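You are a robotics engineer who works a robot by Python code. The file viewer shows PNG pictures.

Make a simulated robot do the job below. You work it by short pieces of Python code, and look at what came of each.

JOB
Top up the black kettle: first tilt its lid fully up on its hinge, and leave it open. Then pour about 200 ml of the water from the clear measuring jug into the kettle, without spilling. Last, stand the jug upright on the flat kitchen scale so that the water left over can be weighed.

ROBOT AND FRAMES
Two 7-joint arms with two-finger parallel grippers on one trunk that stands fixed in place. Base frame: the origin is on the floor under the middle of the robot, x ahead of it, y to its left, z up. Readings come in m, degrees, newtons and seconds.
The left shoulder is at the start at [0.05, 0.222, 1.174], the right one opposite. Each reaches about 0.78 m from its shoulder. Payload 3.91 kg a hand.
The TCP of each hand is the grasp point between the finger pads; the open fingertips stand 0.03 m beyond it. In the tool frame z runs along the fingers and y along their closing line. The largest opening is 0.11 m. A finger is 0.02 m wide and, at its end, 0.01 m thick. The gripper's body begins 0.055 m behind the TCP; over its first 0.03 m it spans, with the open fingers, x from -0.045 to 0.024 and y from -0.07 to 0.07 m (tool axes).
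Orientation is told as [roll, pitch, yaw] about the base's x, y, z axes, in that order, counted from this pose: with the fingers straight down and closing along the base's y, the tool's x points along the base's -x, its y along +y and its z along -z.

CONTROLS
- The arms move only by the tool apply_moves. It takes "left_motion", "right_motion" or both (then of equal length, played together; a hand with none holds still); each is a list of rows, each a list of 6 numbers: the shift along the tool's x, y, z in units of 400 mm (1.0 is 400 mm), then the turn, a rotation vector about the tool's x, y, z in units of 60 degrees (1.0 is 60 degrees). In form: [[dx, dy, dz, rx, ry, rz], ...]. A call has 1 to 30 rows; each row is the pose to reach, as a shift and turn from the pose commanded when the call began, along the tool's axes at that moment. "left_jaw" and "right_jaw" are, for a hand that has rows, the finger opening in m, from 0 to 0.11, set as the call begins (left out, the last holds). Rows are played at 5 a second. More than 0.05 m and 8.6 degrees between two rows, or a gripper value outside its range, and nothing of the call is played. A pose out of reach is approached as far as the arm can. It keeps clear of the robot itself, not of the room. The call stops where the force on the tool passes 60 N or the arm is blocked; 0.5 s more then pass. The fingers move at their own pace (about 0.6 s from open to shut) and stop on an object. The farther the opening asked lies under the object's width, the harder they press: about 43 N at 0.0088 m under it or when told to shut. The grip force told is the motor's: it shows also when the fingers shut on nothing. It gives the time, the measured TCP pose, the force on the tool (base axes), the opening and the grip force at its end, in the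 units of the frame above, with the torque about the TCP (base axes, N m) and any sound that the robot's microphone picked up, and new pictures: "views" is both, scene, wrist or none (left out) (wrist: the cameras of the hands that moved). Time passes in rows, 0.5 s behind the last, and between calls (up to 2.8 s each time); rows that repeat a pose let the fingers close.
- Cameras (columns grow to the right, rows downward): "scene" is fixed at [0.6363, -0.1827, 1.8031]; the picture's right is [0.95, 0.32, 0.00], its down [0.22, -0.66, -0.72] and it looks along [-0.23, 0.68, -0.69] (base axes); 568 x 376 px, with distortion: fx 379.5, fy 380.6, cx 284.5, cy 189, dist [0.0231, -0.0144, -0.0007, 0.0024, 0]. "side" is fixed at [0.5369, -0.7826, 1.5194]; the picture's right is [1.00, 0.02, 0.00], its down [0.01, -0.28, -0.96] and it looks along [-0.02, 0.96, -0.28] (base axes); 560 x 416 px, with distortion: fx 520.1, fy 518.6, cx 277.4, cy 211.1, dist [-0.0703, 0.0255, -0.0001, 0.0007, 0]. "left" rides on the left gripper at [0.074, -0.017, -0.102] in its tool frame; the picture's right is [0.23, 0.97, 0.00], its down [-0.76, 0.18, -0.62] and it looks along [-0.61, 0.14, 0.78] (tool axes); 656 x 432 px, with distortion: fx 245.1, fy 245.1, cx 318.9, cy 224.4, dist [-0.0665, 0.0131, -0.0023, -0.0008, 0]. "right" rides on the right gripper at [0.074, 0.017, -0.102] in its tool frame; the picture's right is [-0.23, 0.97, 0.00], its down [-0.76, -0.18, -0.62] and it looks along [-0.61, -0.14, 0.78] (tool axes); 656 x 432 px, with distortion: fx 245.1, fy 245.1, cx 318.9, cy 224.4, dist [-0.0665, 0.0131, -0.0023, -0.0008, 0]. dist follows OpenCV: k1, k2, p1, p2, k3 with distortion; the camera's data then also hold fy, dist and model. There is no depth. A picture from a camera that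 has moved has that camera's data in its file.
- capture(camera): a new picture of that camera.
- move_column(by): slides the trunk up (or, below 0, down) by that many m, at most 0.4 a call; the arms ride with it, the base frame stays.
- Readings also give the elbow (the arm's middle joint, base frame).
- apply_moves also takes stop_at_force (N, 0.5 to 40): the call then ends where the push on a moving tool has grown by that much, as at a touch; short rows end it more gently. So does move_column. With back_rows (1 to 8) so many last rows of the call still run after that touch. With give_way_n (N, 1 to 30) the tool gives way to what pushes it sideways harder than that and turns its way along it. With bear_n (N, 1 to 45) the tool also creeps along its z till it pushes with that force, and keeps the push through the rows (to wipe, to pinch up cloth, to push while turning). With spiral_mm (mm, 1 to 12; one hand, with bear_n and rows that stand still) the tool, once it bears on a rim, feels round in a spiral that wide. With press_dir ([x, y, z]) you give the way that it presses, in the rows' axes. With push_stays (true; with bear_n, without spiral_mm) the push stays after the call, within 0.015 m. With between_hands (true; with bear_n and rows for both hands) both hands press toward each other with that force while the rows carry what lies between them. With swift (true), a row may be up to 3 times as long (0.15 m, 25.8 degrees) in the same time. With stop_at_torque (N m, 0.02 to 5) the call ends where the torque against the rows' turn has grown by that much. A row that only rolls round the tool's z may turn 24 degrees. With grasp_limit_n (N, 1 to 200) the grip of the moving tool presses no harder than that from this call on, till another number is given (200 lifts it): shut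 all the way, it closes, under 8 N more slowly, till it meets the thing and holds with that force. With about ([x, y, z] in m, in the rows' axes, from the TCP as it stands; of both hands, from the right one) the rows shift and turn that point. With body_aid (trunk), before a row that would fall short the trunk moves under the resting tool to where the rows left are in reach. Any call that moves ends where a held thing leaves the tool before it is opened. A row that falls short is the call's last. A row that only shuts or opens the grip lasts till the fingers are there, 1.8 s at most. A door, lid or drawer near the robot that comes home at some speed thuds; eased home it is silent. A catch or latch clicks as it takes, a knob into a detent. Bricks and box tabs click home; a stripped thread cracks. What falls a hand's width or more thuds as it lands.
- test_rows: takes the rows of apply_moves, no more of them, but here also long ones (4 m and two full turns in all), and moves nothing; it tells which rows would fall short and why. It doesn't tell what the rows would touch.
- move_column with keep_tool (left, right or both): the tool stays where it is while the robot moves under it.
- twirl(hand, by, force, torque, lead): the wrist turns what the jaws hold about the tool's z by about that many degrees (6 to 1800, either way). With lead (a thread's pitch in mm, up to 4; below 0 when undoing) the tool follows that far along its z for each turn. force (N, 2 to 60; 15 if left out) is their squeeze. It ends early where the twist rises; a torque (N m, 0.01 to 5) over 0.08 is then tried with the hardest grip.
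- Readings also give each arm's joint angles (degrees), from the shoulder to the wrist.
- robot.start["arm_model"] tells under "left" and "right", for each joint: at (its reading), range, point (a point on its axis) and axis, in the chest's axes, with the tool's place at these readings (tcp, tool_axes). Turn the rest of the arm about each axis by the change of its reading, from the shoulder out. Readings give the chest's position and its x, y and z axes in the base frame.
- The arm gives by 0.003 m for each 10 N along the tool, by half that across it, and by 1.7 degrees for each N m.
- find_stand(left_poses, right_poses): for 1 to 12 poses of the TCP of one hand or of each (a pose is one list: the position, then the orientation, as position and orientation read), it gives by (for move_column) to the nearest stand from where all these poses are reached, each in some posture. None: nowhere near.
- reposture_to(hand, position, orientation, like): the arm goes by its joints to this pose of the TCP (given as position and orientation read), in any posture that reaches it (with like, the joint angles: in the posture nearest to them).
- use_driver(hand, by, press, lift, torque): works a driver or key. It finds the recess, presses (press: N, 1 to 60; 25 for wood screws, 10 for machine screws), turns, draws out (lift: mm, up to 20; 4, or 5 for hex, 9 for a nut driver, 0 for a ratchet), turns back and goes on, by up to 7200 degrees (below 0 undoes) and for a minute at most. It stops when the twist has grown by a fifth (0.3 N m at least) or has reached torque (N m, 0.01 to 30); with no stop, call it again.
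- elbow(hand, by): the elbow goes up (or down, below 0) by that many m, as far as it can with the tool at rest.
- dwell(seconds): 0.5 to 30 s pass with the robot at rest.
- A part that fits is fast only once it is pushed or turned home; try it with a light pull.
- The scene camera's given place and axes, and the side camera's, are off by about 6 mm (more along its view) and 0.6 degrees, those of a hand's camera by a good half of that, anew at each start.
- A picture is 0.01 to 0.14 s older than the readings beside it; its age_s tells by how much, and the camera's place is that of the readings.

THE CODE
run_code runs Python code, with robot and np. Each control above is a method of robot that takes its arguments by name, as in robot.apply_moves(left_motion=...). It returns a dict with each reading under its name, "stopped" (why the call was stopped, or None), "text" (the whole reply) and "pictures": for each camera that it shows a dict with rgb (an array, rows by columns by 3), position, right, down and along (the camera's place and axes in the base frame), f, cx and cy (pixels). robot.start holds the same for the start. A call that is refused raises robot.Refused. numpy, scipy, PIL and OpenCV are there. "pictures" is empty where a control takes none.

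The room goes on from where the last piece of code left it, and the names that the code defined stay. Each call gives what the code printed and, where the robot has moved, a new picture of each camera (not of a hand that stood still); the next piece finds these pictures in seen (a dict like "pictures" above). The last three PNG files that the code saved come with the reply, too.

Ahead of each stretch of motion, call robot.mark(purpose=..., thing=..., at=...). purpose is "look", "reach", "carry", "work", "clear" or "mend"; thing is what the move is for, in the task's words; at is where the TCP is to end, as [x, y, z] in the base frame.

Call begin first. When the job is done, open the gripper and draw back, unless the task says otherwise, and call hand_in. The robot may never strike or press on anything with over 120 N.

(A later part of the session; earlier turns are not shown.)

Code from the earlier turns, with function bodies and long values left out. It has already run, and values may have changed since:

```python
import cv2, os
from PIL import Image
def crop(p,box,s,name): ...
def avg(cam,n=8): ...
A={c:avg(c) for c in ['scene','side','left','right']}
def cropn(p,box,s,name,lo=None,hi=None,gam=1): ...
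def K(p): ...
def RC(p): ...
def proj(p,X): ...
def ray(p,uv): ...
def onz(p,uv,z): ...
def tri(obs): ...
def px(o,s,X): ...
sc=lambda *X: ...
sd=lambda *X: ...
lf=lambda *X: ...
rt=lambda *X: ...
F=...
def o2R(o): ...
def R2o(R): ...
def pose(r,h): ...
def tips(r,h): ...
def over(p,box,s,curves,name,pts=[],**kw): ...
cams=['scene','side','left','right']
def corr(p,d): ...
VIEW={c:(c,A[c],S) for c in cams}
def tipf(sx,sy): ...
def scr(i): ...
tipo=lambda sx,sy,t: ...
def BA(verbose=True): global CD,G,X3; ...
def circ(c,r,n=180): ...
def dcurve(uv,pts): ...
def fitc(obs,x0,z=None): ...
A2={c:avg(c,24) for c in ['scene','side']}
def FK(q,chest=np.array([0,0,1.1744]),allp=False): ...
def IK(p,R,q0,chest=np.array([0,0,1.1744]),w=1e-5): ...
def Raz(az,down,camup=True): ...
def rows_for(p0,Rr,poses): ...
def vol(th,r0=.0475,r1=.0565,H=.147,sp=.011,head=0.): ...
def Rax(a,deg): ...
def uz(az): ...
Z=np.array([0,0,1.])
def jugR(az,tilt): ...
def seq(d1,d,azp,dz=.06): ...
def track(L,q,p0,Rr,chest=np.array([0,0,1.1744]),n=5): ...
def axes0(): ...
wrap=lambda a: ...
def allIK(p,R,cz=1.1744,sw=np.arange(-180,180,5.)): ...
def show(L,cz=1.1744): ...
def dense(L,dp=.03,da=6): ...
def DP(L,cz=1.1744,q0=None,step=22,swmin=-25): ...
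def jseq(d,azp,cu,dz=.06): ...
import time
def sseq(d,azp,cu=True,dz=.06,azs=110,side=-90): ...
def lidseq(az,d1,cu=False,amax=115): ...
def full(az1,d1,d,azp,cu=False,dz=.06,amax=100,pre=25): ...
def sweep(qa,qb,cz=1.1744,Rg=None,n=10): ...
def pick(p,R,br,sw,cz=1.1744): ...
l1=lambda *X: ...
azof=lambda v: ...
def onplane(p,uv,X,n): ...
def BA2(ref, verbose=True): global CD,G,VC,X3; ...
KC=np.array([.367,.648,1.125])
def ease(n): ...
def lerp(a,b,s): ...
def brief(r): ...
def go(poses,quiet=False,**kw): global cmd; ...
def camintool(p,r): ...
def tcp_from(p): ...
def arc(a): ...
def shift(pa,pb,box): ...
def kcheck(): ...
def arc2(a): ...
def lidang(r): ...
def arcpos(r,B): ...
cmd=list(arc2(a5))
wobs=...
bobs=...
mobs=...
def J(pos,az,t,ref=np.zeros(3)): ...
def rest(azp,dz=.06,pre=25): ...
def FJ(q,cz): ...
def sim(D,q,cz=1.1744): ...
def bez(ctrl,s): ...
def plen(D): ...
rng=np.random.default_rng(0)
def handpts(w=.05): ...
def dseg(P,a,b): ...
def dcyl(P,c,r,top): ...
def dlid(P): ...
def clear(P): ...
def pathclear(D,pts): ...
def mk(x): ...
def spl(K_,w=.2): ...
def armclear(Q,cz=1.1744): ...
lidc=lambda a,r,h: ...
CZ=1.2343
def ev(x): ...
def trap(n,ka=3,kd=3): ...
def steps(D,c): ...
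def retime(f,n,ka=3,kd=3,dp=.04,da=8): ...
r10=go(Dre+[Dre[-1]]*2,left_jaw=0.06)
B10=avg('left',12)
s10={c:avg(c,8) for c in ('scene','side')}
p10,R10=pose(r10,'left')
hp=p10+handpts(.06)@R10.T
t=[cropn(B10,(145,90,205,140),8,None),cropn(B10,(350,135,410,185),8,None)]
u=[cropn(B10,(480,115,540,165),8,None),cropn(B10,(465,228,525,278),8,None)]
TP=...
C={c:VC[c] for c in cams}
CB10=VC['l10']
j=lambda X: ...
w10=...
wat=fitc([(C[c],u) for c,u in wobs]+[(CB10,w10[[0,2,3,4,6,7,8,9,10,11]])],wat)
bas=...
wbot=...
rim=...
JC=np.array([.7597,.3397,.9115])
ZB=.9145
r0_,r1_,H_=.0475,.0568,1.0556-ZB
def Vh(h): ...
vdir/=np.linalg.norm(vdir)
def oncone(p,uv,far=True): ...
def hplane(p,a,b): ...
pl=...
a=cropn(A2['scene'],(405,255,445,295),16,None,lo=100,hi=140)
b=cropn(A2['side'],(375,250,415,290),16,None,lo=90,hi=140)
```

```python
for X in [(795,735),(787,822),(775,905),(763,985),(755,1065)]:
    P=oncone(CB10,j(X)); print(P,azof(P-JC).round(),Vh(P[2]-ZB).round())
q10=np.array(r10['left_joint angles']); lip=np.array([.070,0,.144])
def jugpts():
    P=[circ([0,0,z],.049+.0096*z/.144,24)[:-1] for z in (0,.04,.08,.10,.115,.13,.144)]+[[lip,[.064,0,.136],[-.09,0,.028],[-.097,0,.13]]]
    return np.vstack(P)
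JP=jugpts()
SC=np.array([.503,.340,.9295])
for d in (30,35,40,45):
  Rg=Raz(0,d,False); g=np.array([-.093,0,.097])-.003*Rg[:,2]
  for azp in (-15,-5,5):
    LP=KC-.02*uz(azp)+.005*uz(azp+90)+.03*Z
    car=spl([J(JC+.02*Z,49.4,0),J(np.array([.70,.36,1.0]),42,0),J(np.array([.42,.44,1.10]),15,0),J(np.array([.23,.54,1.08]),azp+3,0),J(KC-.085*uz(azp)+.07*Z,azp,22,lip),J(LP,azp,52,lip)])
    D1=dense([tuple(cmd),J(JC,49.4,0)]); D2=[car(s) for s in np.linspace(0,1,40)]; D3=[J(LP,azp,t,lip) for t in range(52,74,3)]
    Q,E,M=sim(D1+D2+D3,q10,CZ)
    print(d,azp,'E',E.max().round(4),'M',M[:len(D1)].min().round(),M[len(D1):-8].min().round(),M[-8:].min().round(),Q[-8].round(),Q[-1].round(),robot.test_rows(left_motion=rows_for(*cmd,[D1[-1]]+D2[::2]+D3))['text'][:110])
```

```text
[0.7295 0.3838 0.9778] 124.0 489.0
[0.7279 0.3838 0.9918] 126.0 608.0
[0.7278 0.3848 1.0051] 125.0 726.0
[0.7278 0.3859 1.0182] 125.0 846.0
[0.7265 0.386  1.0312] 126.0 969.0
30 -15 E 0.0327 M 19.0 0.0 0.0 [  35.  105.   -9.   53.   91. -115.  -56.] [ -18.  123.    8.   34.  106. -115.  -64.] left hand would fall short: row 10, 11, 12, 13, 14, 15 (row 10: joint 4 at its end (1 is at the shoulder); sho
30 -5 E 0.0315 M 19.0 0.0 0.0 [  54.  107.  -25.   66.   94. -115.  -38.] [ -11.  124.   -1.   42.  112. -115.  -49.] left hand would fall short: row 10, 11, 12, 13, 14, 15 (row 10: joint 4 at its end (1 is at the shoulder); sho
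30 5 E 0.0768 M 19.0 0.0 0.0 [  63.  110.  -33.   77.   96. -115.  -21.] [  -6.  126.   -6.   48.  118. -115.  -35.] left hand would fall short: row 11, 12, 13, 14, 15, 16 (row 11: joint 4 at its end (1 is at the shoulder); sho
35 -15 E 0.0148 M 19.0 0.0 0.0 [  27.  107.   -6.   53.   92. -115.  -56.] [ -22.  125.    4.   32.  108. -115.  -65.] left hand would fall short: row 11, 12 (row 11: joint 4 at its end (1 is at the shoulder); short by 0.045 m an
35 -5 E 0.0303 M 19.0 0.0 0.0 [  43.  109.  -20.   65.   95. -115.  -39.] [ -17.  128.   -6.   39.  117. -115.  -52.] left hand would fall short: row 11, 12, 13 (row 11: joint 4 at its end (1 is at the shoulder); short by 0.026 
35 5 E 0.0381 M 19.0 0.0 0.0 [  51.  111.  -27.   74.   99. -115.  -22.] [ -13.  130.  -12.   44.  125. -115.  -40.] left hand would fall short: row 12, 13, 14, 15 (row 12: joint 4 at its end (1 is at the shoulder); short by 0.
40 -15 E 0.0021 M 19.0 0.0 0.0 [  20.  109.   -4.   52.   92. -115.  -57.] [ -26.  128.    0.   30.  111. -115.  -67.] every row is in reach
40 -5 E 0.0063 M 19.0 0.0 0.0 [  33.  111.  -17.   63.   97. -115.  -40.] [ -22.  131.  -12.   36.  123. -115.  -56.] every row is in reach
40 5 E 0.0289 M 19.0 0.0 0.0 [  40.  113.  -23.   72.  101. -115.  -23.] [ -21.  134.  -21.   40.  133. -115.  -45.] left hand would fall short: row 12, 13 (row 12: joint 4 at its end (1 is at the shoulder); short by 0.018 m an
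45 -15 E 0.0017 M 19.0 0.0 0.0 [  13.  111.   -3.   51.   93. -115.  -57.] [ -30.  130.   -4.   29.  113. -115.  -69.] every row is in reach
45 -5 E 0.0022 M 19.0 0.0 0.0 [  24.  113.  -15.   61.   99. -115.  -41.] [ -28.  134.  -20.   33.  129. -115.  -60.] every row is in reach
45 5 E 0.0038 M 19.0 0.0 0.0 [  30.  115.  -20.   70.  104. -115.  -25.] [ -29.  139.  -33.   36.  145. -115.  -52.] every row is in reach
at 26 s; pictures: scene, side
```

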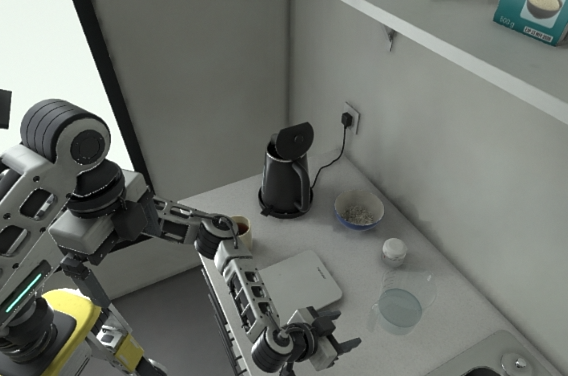

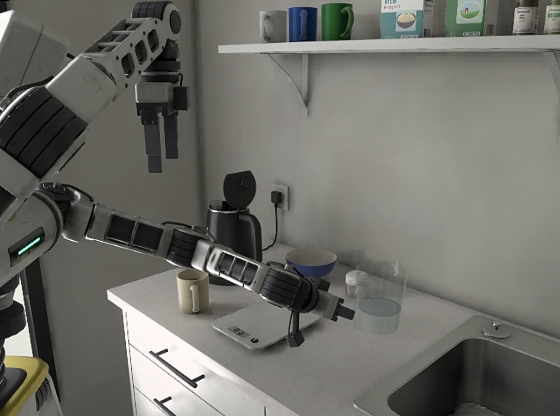

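```python
Rg=Raz(0,40,False); g=np.array([-.093,0,.097])-.003*Rg[:,2]
def jug_in_tool(): return (JP-g)@Rg
qg=sim(dense([tuple(cmd),J(JC,49.4,0)]),q10,CZ)[0][-1]; print(qg.round())
def carry(x):
    azp=x[0]; LP=KC-.02*uz(azp)+.005*uz(azp+90)+.03*Z
    return spl([J(JC+.02*Z,49.4,0),J(np.array([x[1],x[2],x[3]]),x[4],0),J(x[5:8],x[8],0),J(x[9:12],x[12],max(0,x[13])),J(LP-x[14]*uz(azp)+x[15]*Z+x[17]*uz(azp+90),azp,x[16],lip),J(LP,azp,52,lip)]),LP
def evc(x):
    f,LP=carry(x); D=[f(s) for s in np.linspace(0,1,34)]+[J(LP,x[0],t,lip) for t in (57,62,67,72)]
    Q,E,M=sim(D,qg,CZ); l,a=plen(D); cl=pathclear(D[4:30],jug_in_tool()); cp=pathclear(D[30:],jug_in_tool())
    cost=l+a*.003+20*max(0,E.max()-.001)+.004*np.maximum(0,7-M).sum()+.03*max(0,7-M.min())+10*max(0,.035-min(cl.values()))+20*max(0,.02-min(cp.values()))+.01*max(0,np.abs(np.diff(Q,axis=0)).max()-12)
    return cost,l,a,M.min(),Q,(cl,cp),D
x=np.array([-5,.70,.36,1.0,42,.42,.44,1.10,15,.23,.54,1.08,-2,0,.065,.04,25,0]); sg2=np.array([3,.02,.02,.02,4,.02,.02,.02,5,.02,.02,.02,5,4,.01,.01,3,.01])
bc=evc(x); print(bc[:4],bc[5]); t0=time.time(); k=0
while time.time()-t0<50:
    y=x+sg2*rng.normal(size=len(x))*(rng.random(len(x))<.3)*rng.choice([.3,1,1.5]); e=evc(y); k+=1
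    if e[0]<bc[0]: x,bc=y,e
xc=x.copy(); print(k,x,bc[:4],bc[5]); print(bc[4][::2].round(),bc[4][-1].round())
print(robot.test_rows(left_motion=rows_for(*cmd,[J(JC,49.4,0)]+bc[6][1::2]))['text'][:200])
```

```text
[ 72.  11. -67.  39.  15. -77.  81.]
(np.float64(2.9335789404825023), np.float64(0.9984511355225573), np.float64(125.83496193608387), np.float64(0.0)) ({'kettle': 0.06, 'kspout': 0.067, 'khandle': 0.065, 'lid': 0.051, 'mug': 0.075, 'scale': 0.081, 'bowl': 0.137, 'timer': 0.074}, {'kettle': 0.015, 'kspout': 0.025, 'khandle': 0.08, 'lid': 0.032, 'mug': 0.202, 'scale': 0.308, 'bowl': 0.254, 'timer': 0.409})
1860 [10.5899  0.6149  0.4002  1.0029 44.8896  0.4478  0.4538  1.1016 15.302   0.2594  0.534   1.1517  9.598  15.5123  0.0089  0.0801 27.6833 -0.0175] (np.float64(1.568793951591275), np.float64(0.8081994554843891), np.float64(108.8790692056566), np.float64(0.0)) ({'kettle': 0.044, 'kspout': 0.077, 'khandle': 0.047, 'lid': 0.035, 'mug': 0.104, 'scale': 0.041, 'bowl': 0.094, 'timer': 0.061}, {'kettle': 0.015, 'kspout': 0.037, 'khandle': 0.078, 'lid': 0.017, 'mug': 0.166, 'scale': 0.288, 'bowl': 0.255, 'timer': 0.408})
[[  74.   12.  -66.   41.   15.  -79.   80.]
 [  70.   24.  -65.   65.   17.  -91.   82.]
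 [  68.   34.  -63.   82.   19.  -98.   82.]
 [  66.   42.  -61.   96.   22. -102.   82.]
 [  64.   52.  -58.  109.   27. -103.   80.]
 [  62.   62.  -54.  119.   32.  -99.   78.]
 [  60.   75.  -50.  128.   40.  -91.   74.]
 [  59.   91.  -47.  133.   51.  -78.   70.]
 [  60.  107.  -47.  136.   63.  -64.   61.]
 [  65.  121.  -49.  137.   80.  -55.   45.]
 [  71.  131.  -49.  135.   98.  -56.   26.]
 [  76.  137.  -48.  130.  111.  -64.   13.]
 [  77.  139.  -47.  123.  117.  -74.    3.]
 [  75.  139.  -47.  114.  119.  -82.   -5.]
 [  70.  136.  -47.  102.  118.  -88.  -13.]
 [  60.  131.  -44.   91.  116.  -94.  -16.]
 [  45.  124.  -35.   81.  114. -102.  -17.]
 [  23.  121.  -20.   70.  112. -112.  -19.]
 [  -3.  127.  -13.   54.  121. -115.  -28.]] [ -17.  134.  -21.   44.  134. -115.  -37.]
every row is in reach
at 26 s; pictures: scene, side
```

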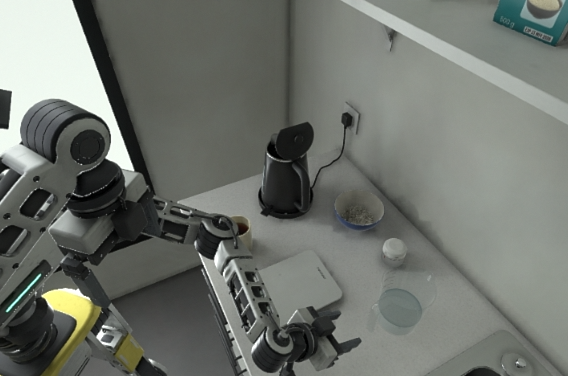

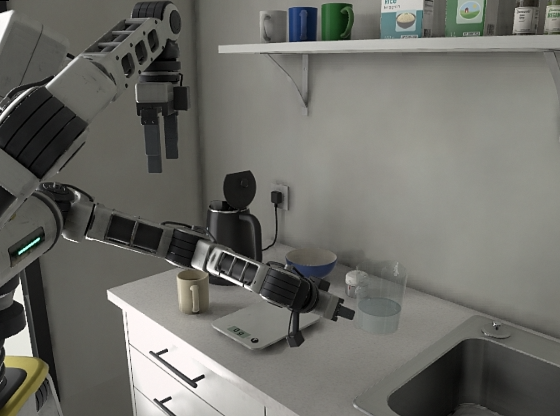

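```python
Rg=Raz(0,38,False); g=np.array([-.093,0,.097])-.003*Rg[:,2]
p10,R10=pose(r10,'left'); ep=(p10+tcp_from(B10)[0])/2-cmd[0]; eR=R10@cmd[1].T
def tocmd(T): return (T[0]-ep,eR.T@T[1])
Tg=J(JC,49.4,0); c0=tuple(cmd)
robot.mark(purpose='reach',thing='measuring jug',at=Tg[0].tolist())
r11=go([lerp(c0,tocmd(Tg),s) for s in ease(7)]+[tocmd(Tg)]*2,left_jaw=0.04)
B11=avg('left',12); CB11=corr(B11,CD['left']); print(Tg[0],R2o(Tg[1]),tcp_from(B11)[0])
jm=lambda:[circ(JC,.049),circ(JC+.0485*Z,.0505),circ(JC+.144*Z,.0586)]+[np.array([JC-rr*uz(49.4)+s*.0103*uz(139.4)+z*Z for rr,z in((.09,.04),(.0933,.125))]) for s in(1,-1)]
over(CB11,(200,40,440,290),5,jm(),'a.png',lo=40,hi=160); cropn(CB11,(200,40,440,290),5,'b.png',lo=60,hi=160);
```

```text
time: 27.9
left_position: [0.6967, 0.2657, 1.0103]
left_orientation: [-0.2, -51.9, 49.4]
left_ft_force: [0.7, -1.1, 0.2]
left_mean force: [0.36, -0.35, -0.5]
left_wrist_torque: [0.0, 0.01, 0.01]
left_opening: 0.0398
left_finger_force: 0.1
left_joint angles: [71.3, 11.3, -66.6, 40.5, 12.2, -77.2, 82.4]
left_elbow: [0.3315, 0.2627, 1.1456]
left joints allow a turn about the tool's z of: [270.0, -100.0]
chest position: [0.0002, -0.0006, 1.234]
err mm [-4.4 -1.9 -3.8] deg [ 0.34  0.52 -0.47] None
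[0.6976 0.2673 1.0103] [  0.  -52.   49.4] [0.6974 0.2669 1.0106]
at 28 s; pictures: scene, left, side, a.png, b.png
```

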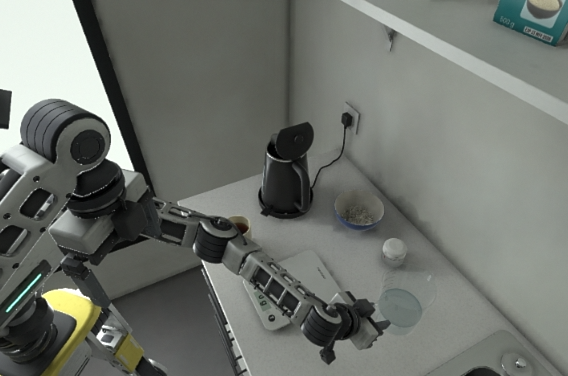

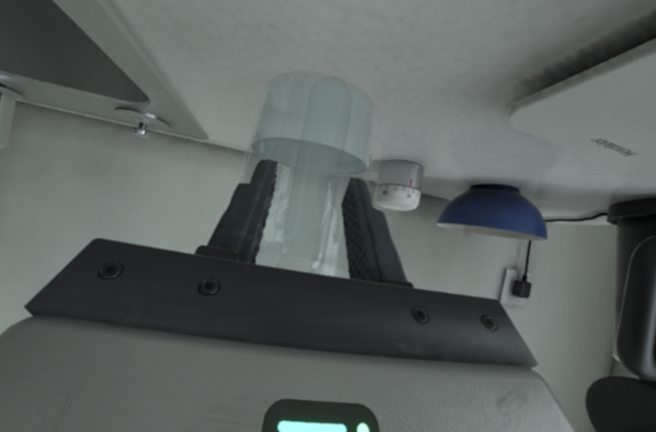

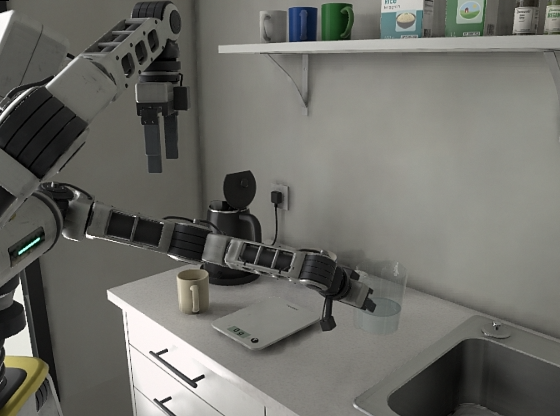

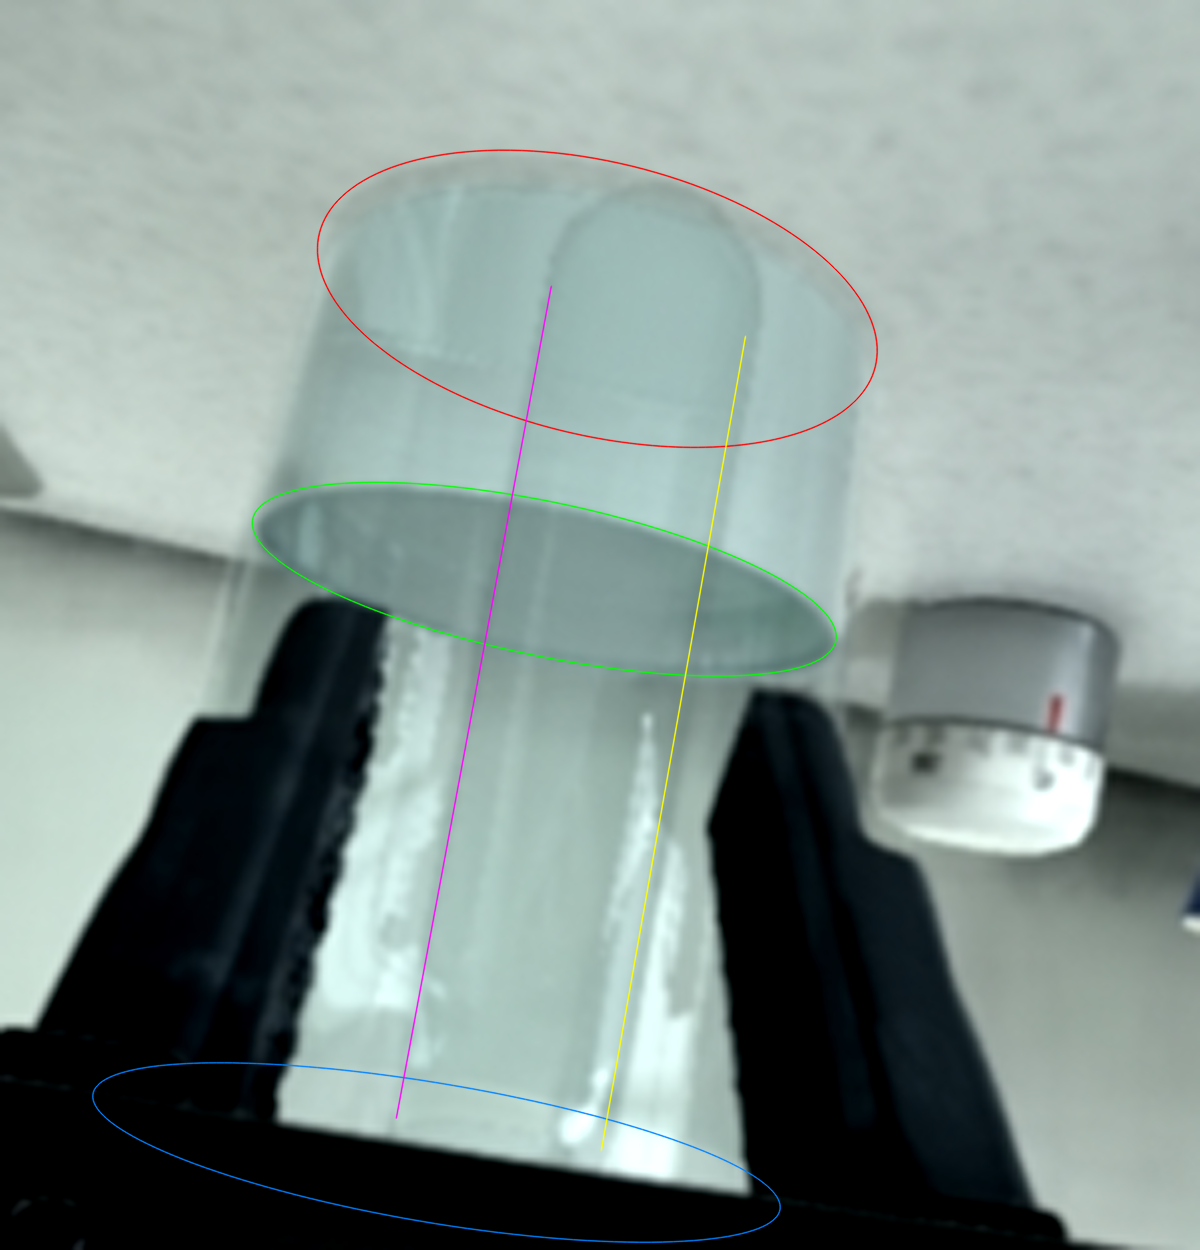

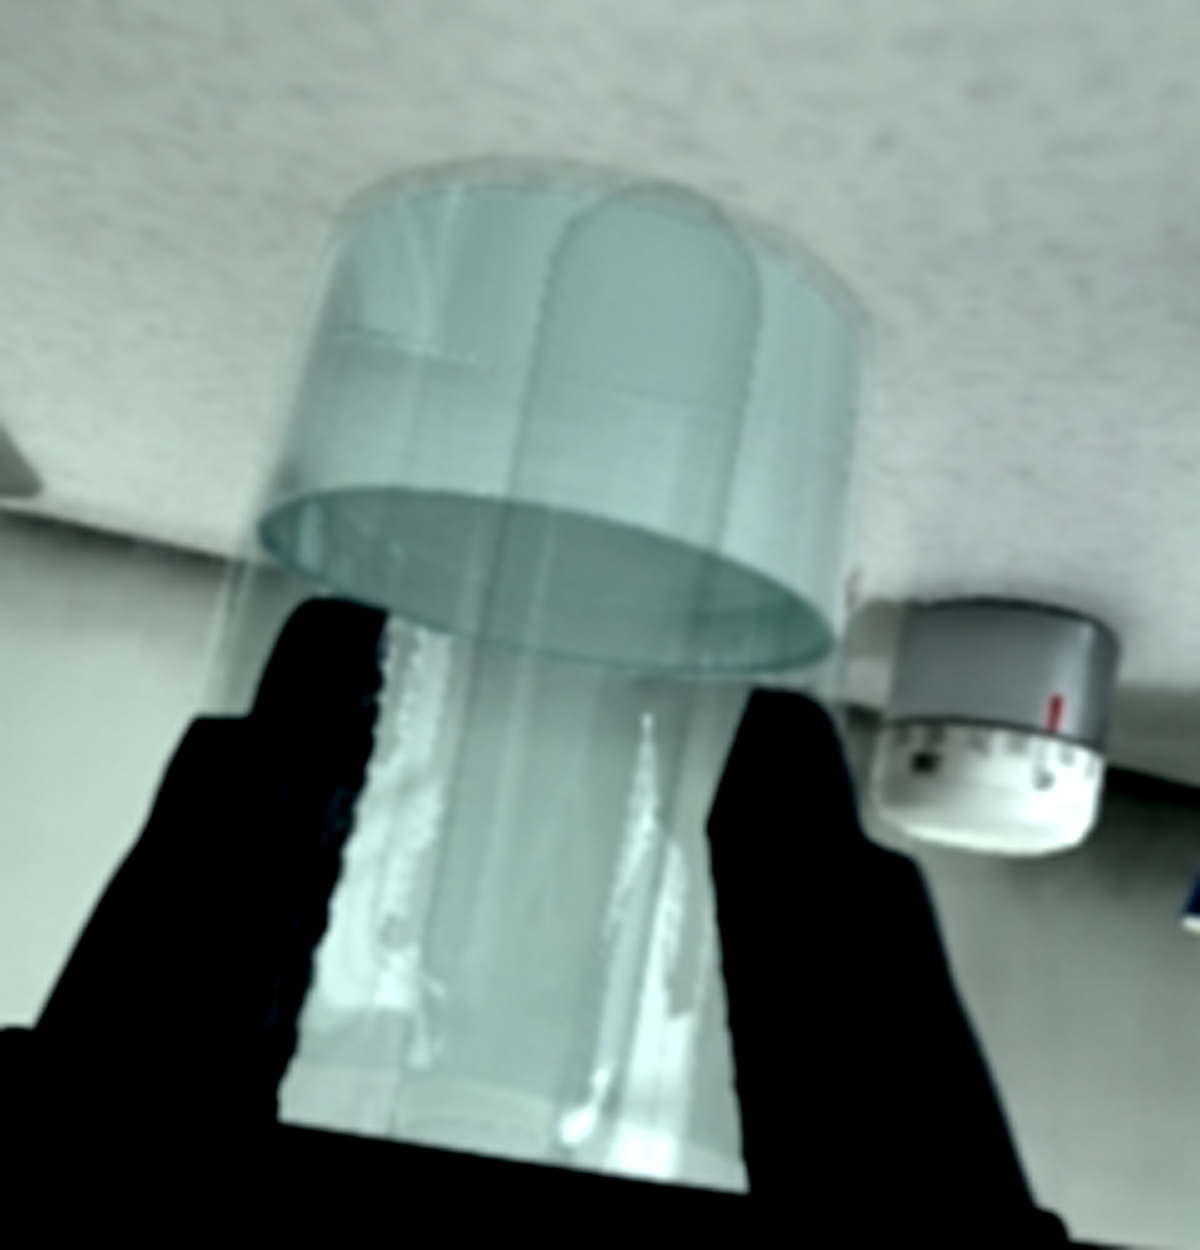

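```python
c0=(cmd[0]+.0004*uz(139.4),cmd[1].copy())
r12=go([c0]*3,left_jaw=0.0,grasp_limit_n=200)
B12=avg('left',8)
robot.mark(purpose='carry',thing='measuring jug',at=J(KC-.02*uz(5)+.03*Z,5,52,lip)[0].tolist())
up=(c0[0]+.025*Z,c0[1]); cgrasp=c0
r13=go([lerp(c0,up,s) for s in ease(4)]+[up]*5)
B13=avg('left',8)
a=cropn(B12,(230,55,390,285),4,None,lo=60,hi=160); b=cropn(B13,(230,55,390,285),4,None,lo=60,hi=160)
Image.fromarray(np.hstack([a,b])).save('a.png')
```

```text
time: 28.9
left_position: [0.6966, 0.2658, 1.0104]
left_orientation: [-0.2, -51.9, 49.6]
left_ft_force: [-0.6, 0.2, -0.2]
left_mean force: [-0.17, 0.28, 0.09]
left_wrist_torque: [0.02, 0.0, 0.0]
left_opening: 0.0219
left_finger_force: 43.0
left_joint angles: [71.3, 11.3, -66.7, 40.5, 12.2, -77.2, 82.4]
left_elbow: [0.331, 0.2629, 1.1449]
left joints allow a turn about the tool's z of: [270.0, -100.0]
chest position: [0.0002, -0.0006, 1.234]
err mm [-4.2 -2.  -3.7] deg [ 0.34  0.52 -0.27] None
time: 31.6
left_position: [0.6971, 0.2673, 1.0355]
left_orientation: [-0.3, -51.5, 49.9]
left_ft_force: [-0.4, -0.1, -5.6]
left_mean force: [0.03, 0.22, -5.13]
left_wrist_torque: [-0.32, 0.3, -0.02]
left_opening: 0.0219
left_finger_force: 42.9
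left_joint angles: [73.0, 12.4, -65.3, 43.3, 13.1, -80.2, 80.4]
left_elbow: [0.3323, 0.27, 1.1539]
left joints allow a turn about the tool's z of: [270.0, -100.0]
chest position: [0.0008, -0.0003, 1.234]
err mm [-3.7 -0.5 -3.6] deg [-0.01  0.74 -0.05] None
at 32 s; pictures: scene, left, side, a.png
```

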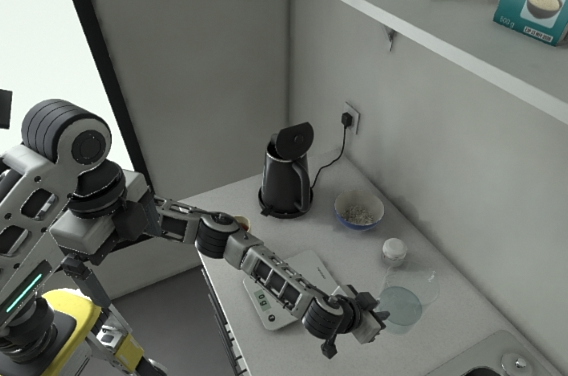

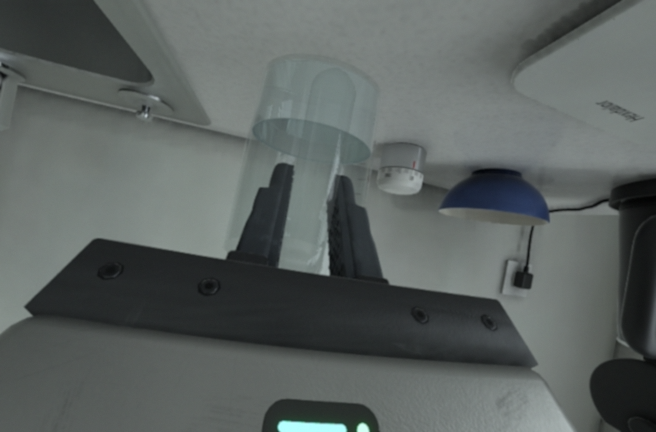

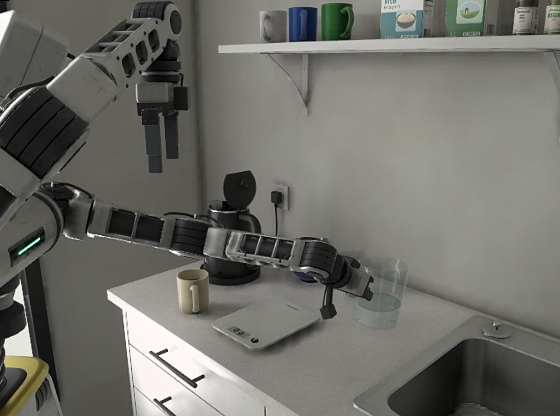

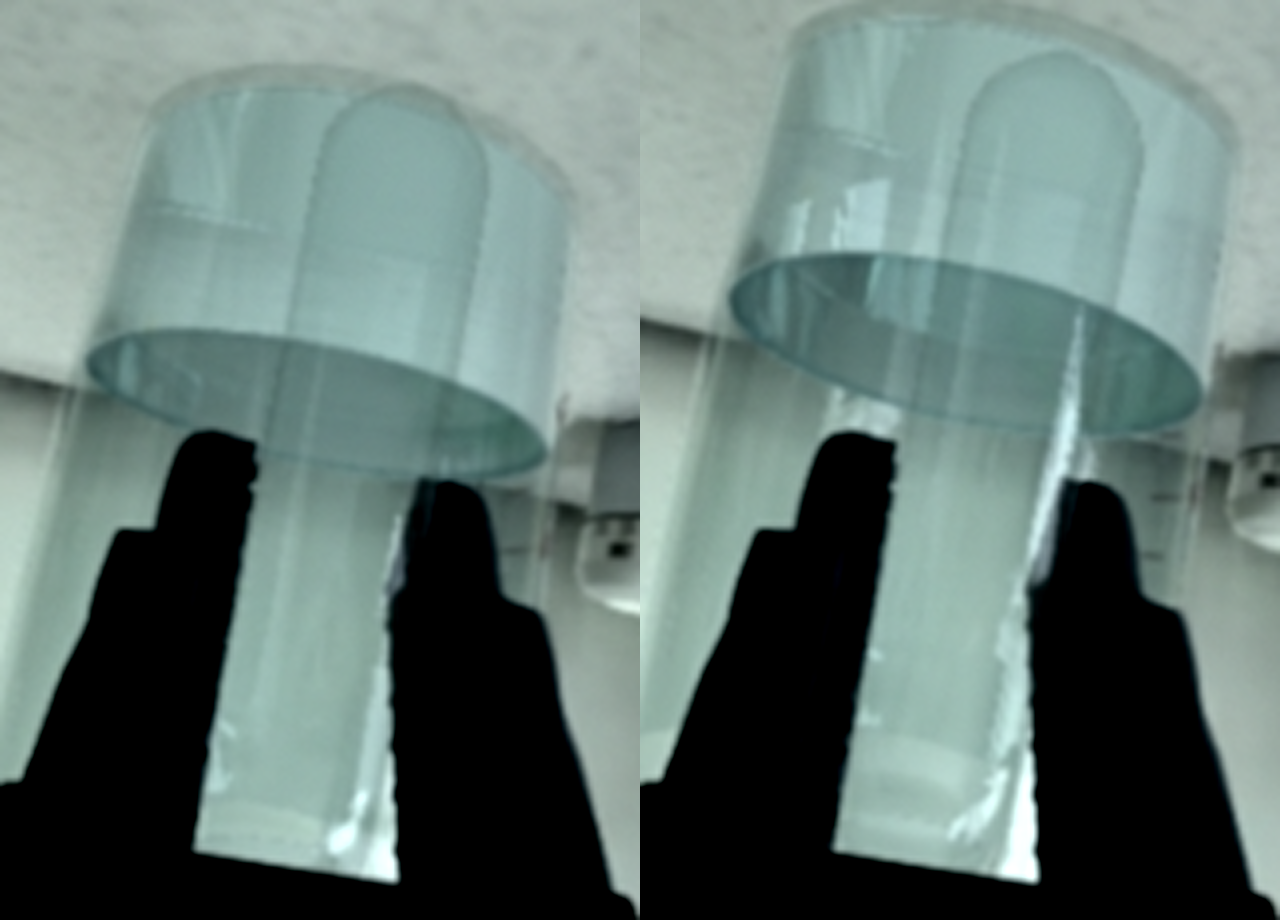

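```python
B13b=avg('left',12); s13={c:avg(c,12) for c in ('scene','side')}
print('frames same?',shift(B13,B13b,(245,50,385,165)))
# camera in the tool frame
p11,R11=tcp_from(B11); CAMT=dict(CB11); CAMT['position']=R11.T@(CB11['position']-p11)
for a_ in('right','down','along'): CAMT[a_]=R11.T@CB11[a_]
def intool(B): q=dict(CAMT); q['rgb']=B['rgb']; q['rgbf']=B['rgbf']; return q
gp=np.array([-.093,0,.097])
def j2t(P,x):   # jug frame -> tool frame; x = nod (deg), dx, dz, dy, yaw, roll
    Q=Rax(Z,x[4])@Rax([1,0,0],x[5])@Rax([0,1,0],x[0]); return ((P-gp)@Q.T+gp+[x[1],x[3],x[2]]-g)@Rg
def jmodel(x):
    hd=np.array([[-.0933,.0107,.125],[-.09,.0107,.04]]+[[-.0897,.0107*np.cos(t),.039-.0107*np.sin(t)] for t in np.linspace(0,np.pi,12)]+[[-.0933,-.0107,.125]])
    return [j2t(c,x) for c in (circ([0,0,0.0005],.0485),circ([0,0,.0035],.047),circ([0,0,.144],.0586),hd)]
a=over(intool(B12),(230,45,390,285),4,jmodel(np.zeros(6)),None,lo=60,hi=160); b=over(intool(B13b),(230,45,390,285),4,jmodel([8,0,0,0,0,0]),None,lo=60,hi=160)
Image.fromarray(np.hstack([a,b])).save('a.png')
p13,R13=pose(r13,'left'); W=[p13+c@R13.T for c in jmodel([8,0,0,0,0,0])]; print(W[0][:,2].min())
a=over(corr(s13['scene'],CD['scene']),(360,255,450,345),8,W,None,lo=70,hi=160); b=over(corr(s13['side'],CD['side']),(335,245,425,335),8,W,None,lo=70,hi=160)
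Image.fromarray(np.hstack([a,b])).save('b.png')
a=cropn(s13['scene'],(360,255,450,345),8,None,lo=70,hi=160); b=cropn(s13['side'],(335,245,425,335),8,None,lo=70,hi=160)
Image.fromarray(np.hstack([a,b])).save('c.png')
```

```text
frames same? [-0.     -0.0019]
0.9172777263631149
at 32 s; pictures: a.png, b.png, c.png
```

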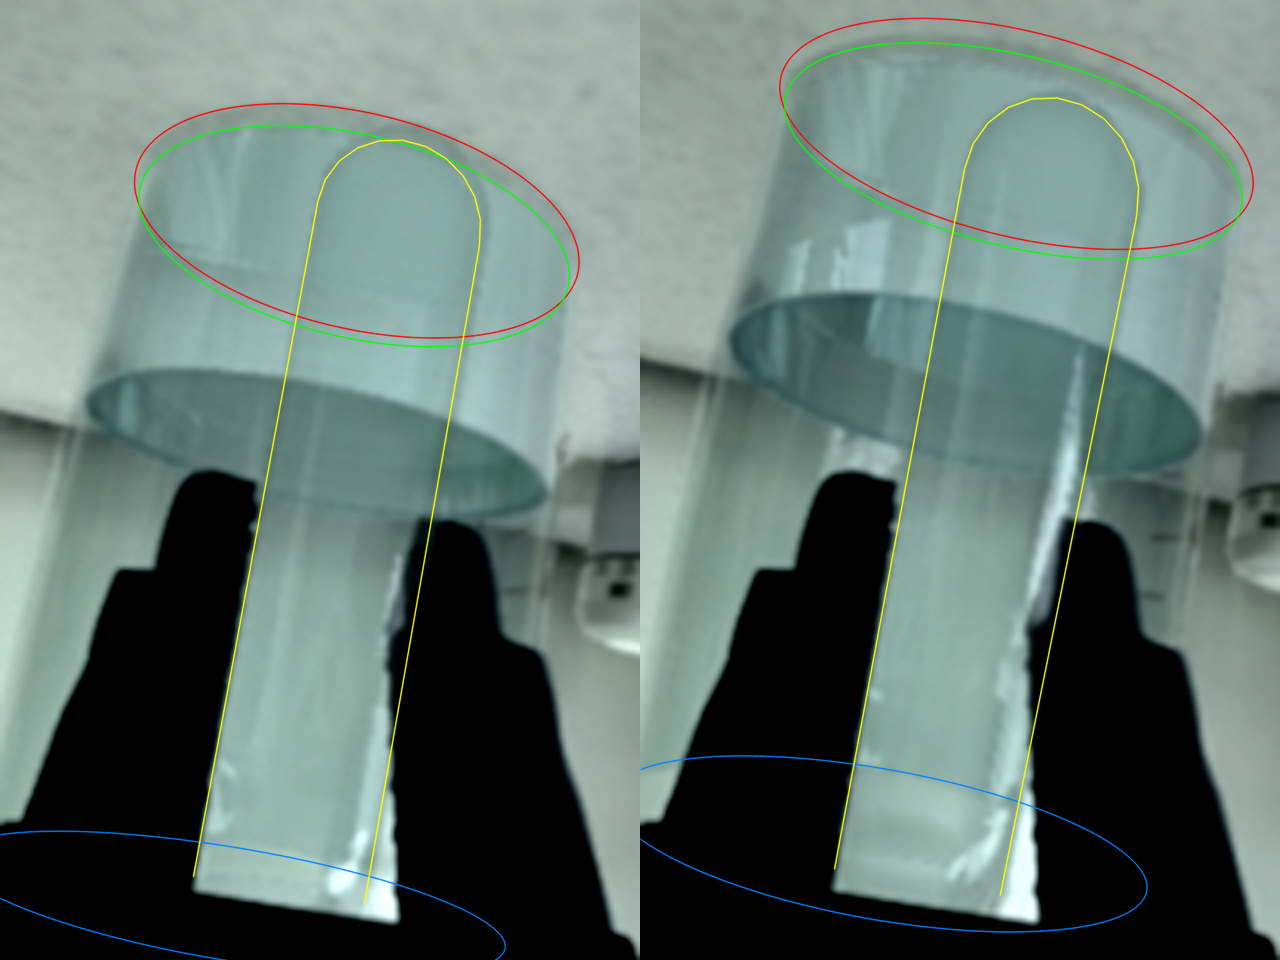

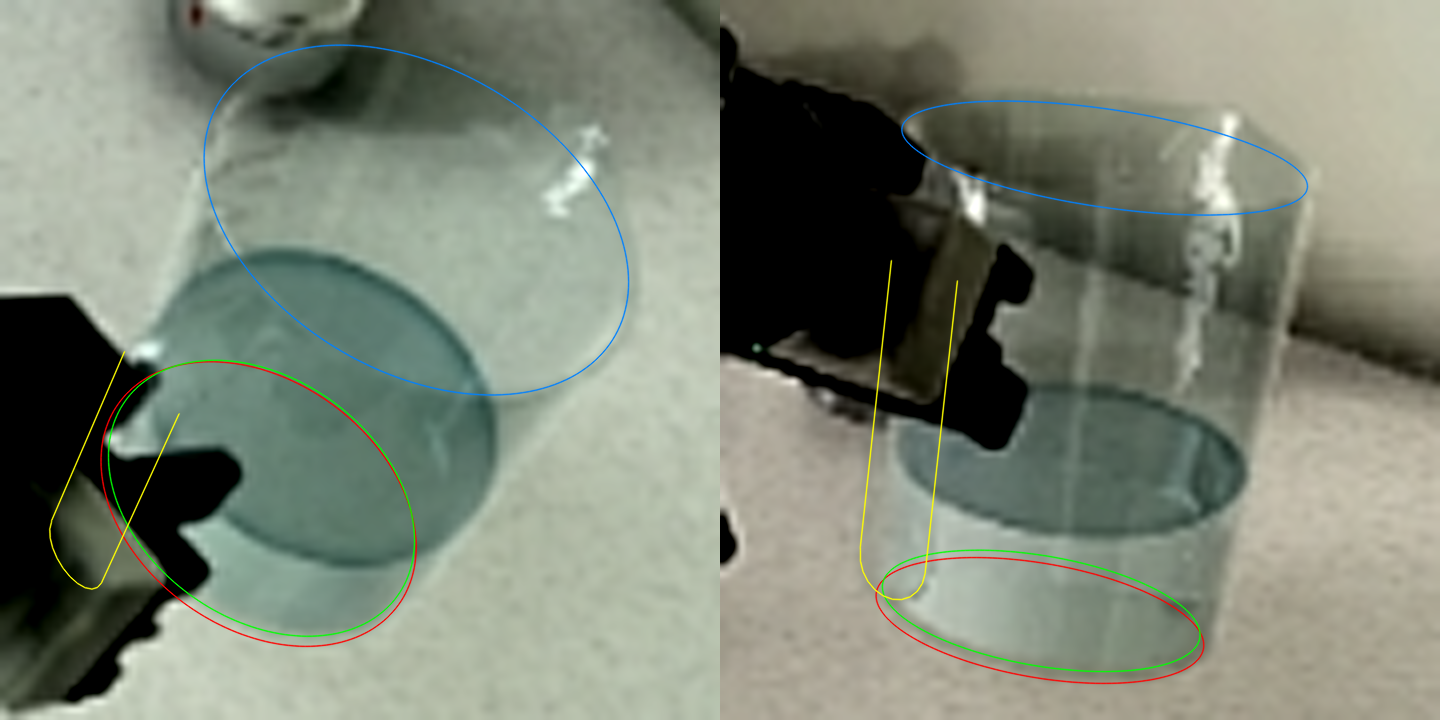

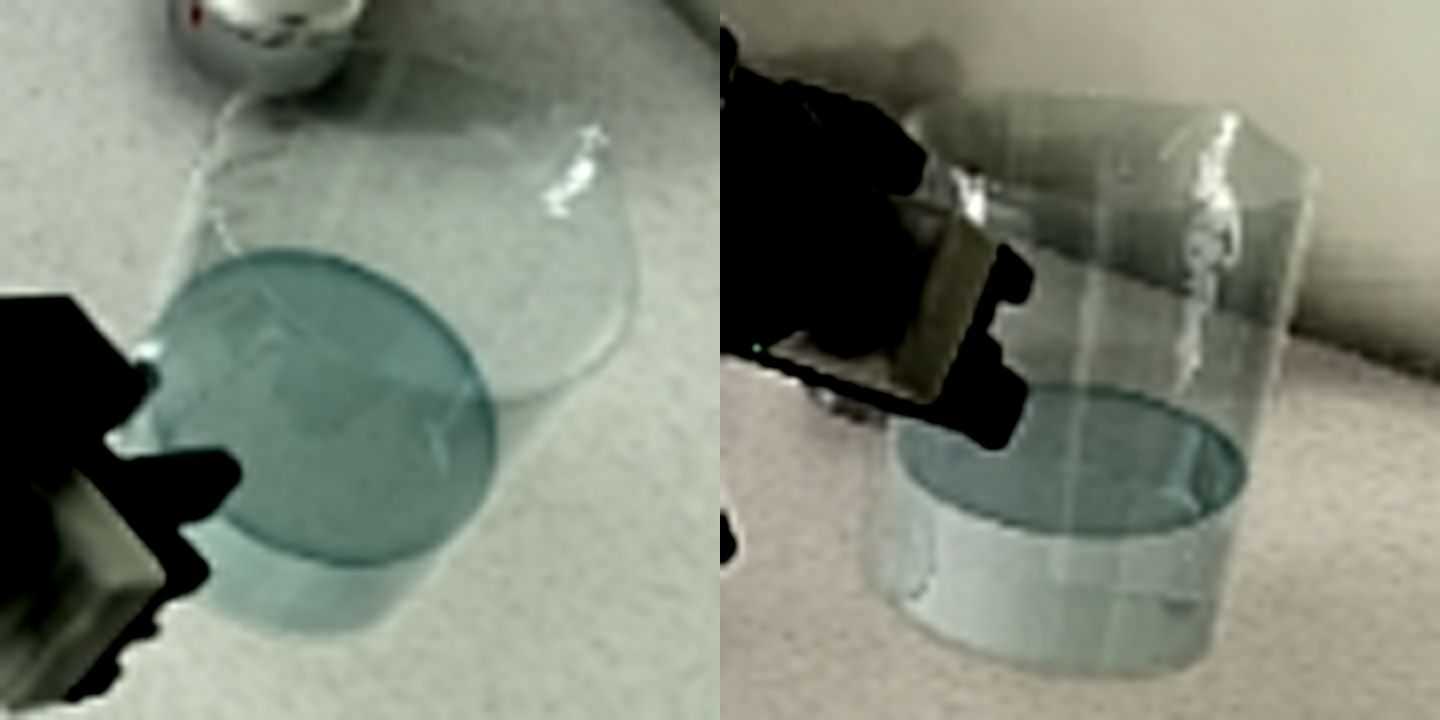

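```python
r14=robot.dwell(seconds=2); brief(r14); B14=avg('left',12)
print('shift px',shift(B13b,B14,(245,50,385,165)))
```

```text
time: 33.6
left_position: [0.6973, 0.2674, 1.0356]
left_orientation: [-0.3, -51.5, 49.8]
left_ft_force: [0.4, 0.8, -5.2]
left_mean force: [-0.08, -0.07, -5.02]
left_wrist_torque: [-0.35, 0.28, -0.02]
left_opening: 0.0219
left_finger_force: 42.4
left_joint angles: [73.0, 12.4, -65.3, 43.2, 13.1, -80.1, 80.3]
left_elbow: [0.3332, 0.2687, 1.1571]
chest position: [0.0008, -0.0003, 1.234]
shift px [ 0.4784 -2.1663]
at 34 s; pictures: scene, side
```

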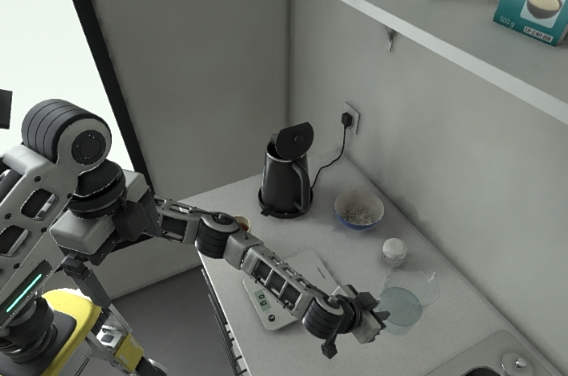

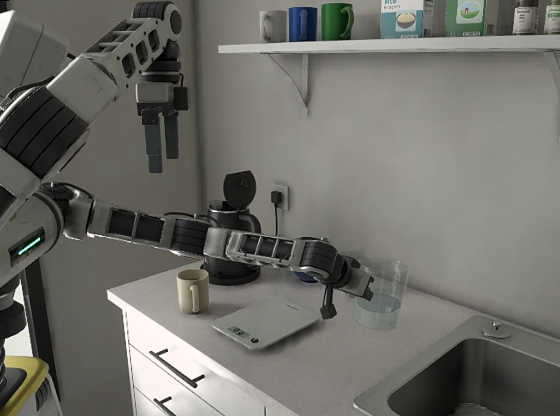

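```python
from scipy.ndimage import map_coordinates, gaussian_filter
from scipy.spatial import ConvexHull
from scipy.optimize import brentq, minimize
ri0,ri1,zb,Hj=.0473,.0566,.0035,.144; KV=1.035
rin=lambda z:ri0+(ri1-ri0)*(z-zb)/(Hj-zb)
def Vplane(n,c):   # volume below the plane n.P=c, jug frame
    z=zb+(np.arange(400)+.5)/400*(Hj-zb); r=rin(z); s=max(np.hypot(n[0],n[1]),2e-3); x0=np.clip(-(c-n[2]*z)/s,-r,r)
    return KV*np.sum(r*r*np.arccos(x0/r)-x0*np.sqrt(r*r-x0*x0))*(Hj-zb)/400*1e6
def waterpts(n,c):
    t=np.linspace(0,2*np.pi,120,endpoint=False); a=np.c_[ri0*np.cos(t),ri0*np.sin(t),np.full(120,zb)]; b=np.c_[ri1*np.cos(t),ri1*np.sin(t),np.full(120,Hj)]
    s=(c-a@n)/((b-a)@n); k=s>0; return a[k],(a+(b-a)*np.minimum(s,1)[:,None])[k]
def upj(R,x): return (np.array([j2t(e[None],x)[0] for e in np.eye(3)])-j2t(np.zeros((1,3)),x))@R.T@Z
def sil(cam,P,N=160):
    uv=proj(cam,P); h=uv[ConvexHull(uv).vertices]; h=np.vstack([h,h[:1]]); L_=np.r_[0,np.cumsum(np.linalg.norm(np.diff(h,axis=0),axis=1))]; s=np.linspace(0,L_[-1],N,endpoint=False)
    q=np.c_[np.interp(s,L_,h[:,0]),np.interp(s,L_,h[:,1])]; d=np.roll(q,-1,0)-np.roll(q,1,0); nn=np.c_[d[:,1],-d[:,0]]; return q,nn/np.linalg.norm(nn,axis=1)[:,None]
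def tint(B): a=B['rgbf']; return (a[...,1]+a[...,2])/2-a[...,0]*1.03
def fitwater(B,R,nod,V,free=(0,1,2),x0=np.zeros(6)):
    T_=tint(B); p=np.array([nod,V/10,x0[4],x0[2]*1e3,x0[1]*1e3],float); fr=list(free)
    def mod(p):
        x=np.array([p[0],p[4]/1e3,p[3]/1e3,x0[3],p[2],x0[5]]); n=upj(R,x); c=brentq(lambda c:Vplane(n,c)-p[1]*10,-.08,.16); return x,n,c
    for sgm in (3,1.5,.8):
        Ts=gaussian_filter(T_,sgm)
        def cost(v):
            p[fr]=v; x,n,c=mod(p); q,nn=sil(CAMT,j2t(np.vstack(waterpts(n,c)),x))
            f=lambda u:map_coordinates(Ts,[u[:,1],u[:,0]],order=1,mode='nearest'); return -np.mean(f(q-nn)-f(q+nn))
        v=p[fr].copy(); s=minimize(cost,v,method='Nelder-Mead',options=dict(initial_simplex=np.vstack([v,v+.5*np.eye(len(fr))]),xatol=.01,fatol=1e-4)); p[fr]=s.x
    x,n,c=mod(p); print('nod %.2f V %.0f yaw %.2f dz %.1f dx %.1f tilt %.1f side %.1f score %.2f'%(p[0],p[1]*10,p[2],p[3],p[4],np.degrees(np.arctan2(-n[0],n[2])),np.degrees(np.arcsin(n[1])),-s.fun)); return x,n,c
def showfit(B,f,box=(230,40,390,200),s=4,**kw):
    x,n,c=f; a,b=waterpts(n,c); return over(intool(B),box,s,[j2t(a,x),j2t(b,x)]+jmodel(x)[2:],None,**kw)
ims=[]
for B,nod in ((B12,0),(B13b,6),(B14,7)):
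    f=fitwater(B,tcp_from(B)[1],nod,350); ims.append(showfit(B,f,lo=60,hi=160))
f14=f
ims.append(cv2.resize(np.repeat(np.clip(tint(B14)[40:200,230:390]*15+40,0,255).astype(np.uint8)[...,None],3,2),None,fx=4,fy=4))
Image.fromarray(np.vstack([np.hstack(ims[:2]),np.hstack(ims[2:])])).save('a.png')
def Vcap(t,lx=.069,head=0): n=np.array([-np.sin(np.radians(t)),0,np.cos(np.radians(t))]); return Vplane(n,n@[lx,0,Hj]+head)
print([(t,round(Vcap(t)),round(Vcap(t,.0566))) for t in range(50,78,2)])
```

```text
nod -0.02 V 353 yaw 0.26 dz 0.0 dx 0.0 tilt 0.0 side -0.1 score 1.99
nod 6.44 V 349 yaw -0.24 dz 0.0 dx 0.0 tilt 6.9 side -0.2 score 1.99
nod 7.56 V 350 yaw -0.37 dz 0.0 dx 0.0 tilt 8.0 side -0.2 score 2.10
[(50, 480, 609), (52, 432, 568), (54, 384, 525), (56, 337, 479), (58, 293, 433), (60, 250, 388), (62, 211, 345), (64, 174, 303), (66, 140, 263), (68, 109, 225), (70, 81, 189), (72, 56, 156), (74, 35, 124), (76, 19, 95)]
at 34 s; pictures: a.png
```

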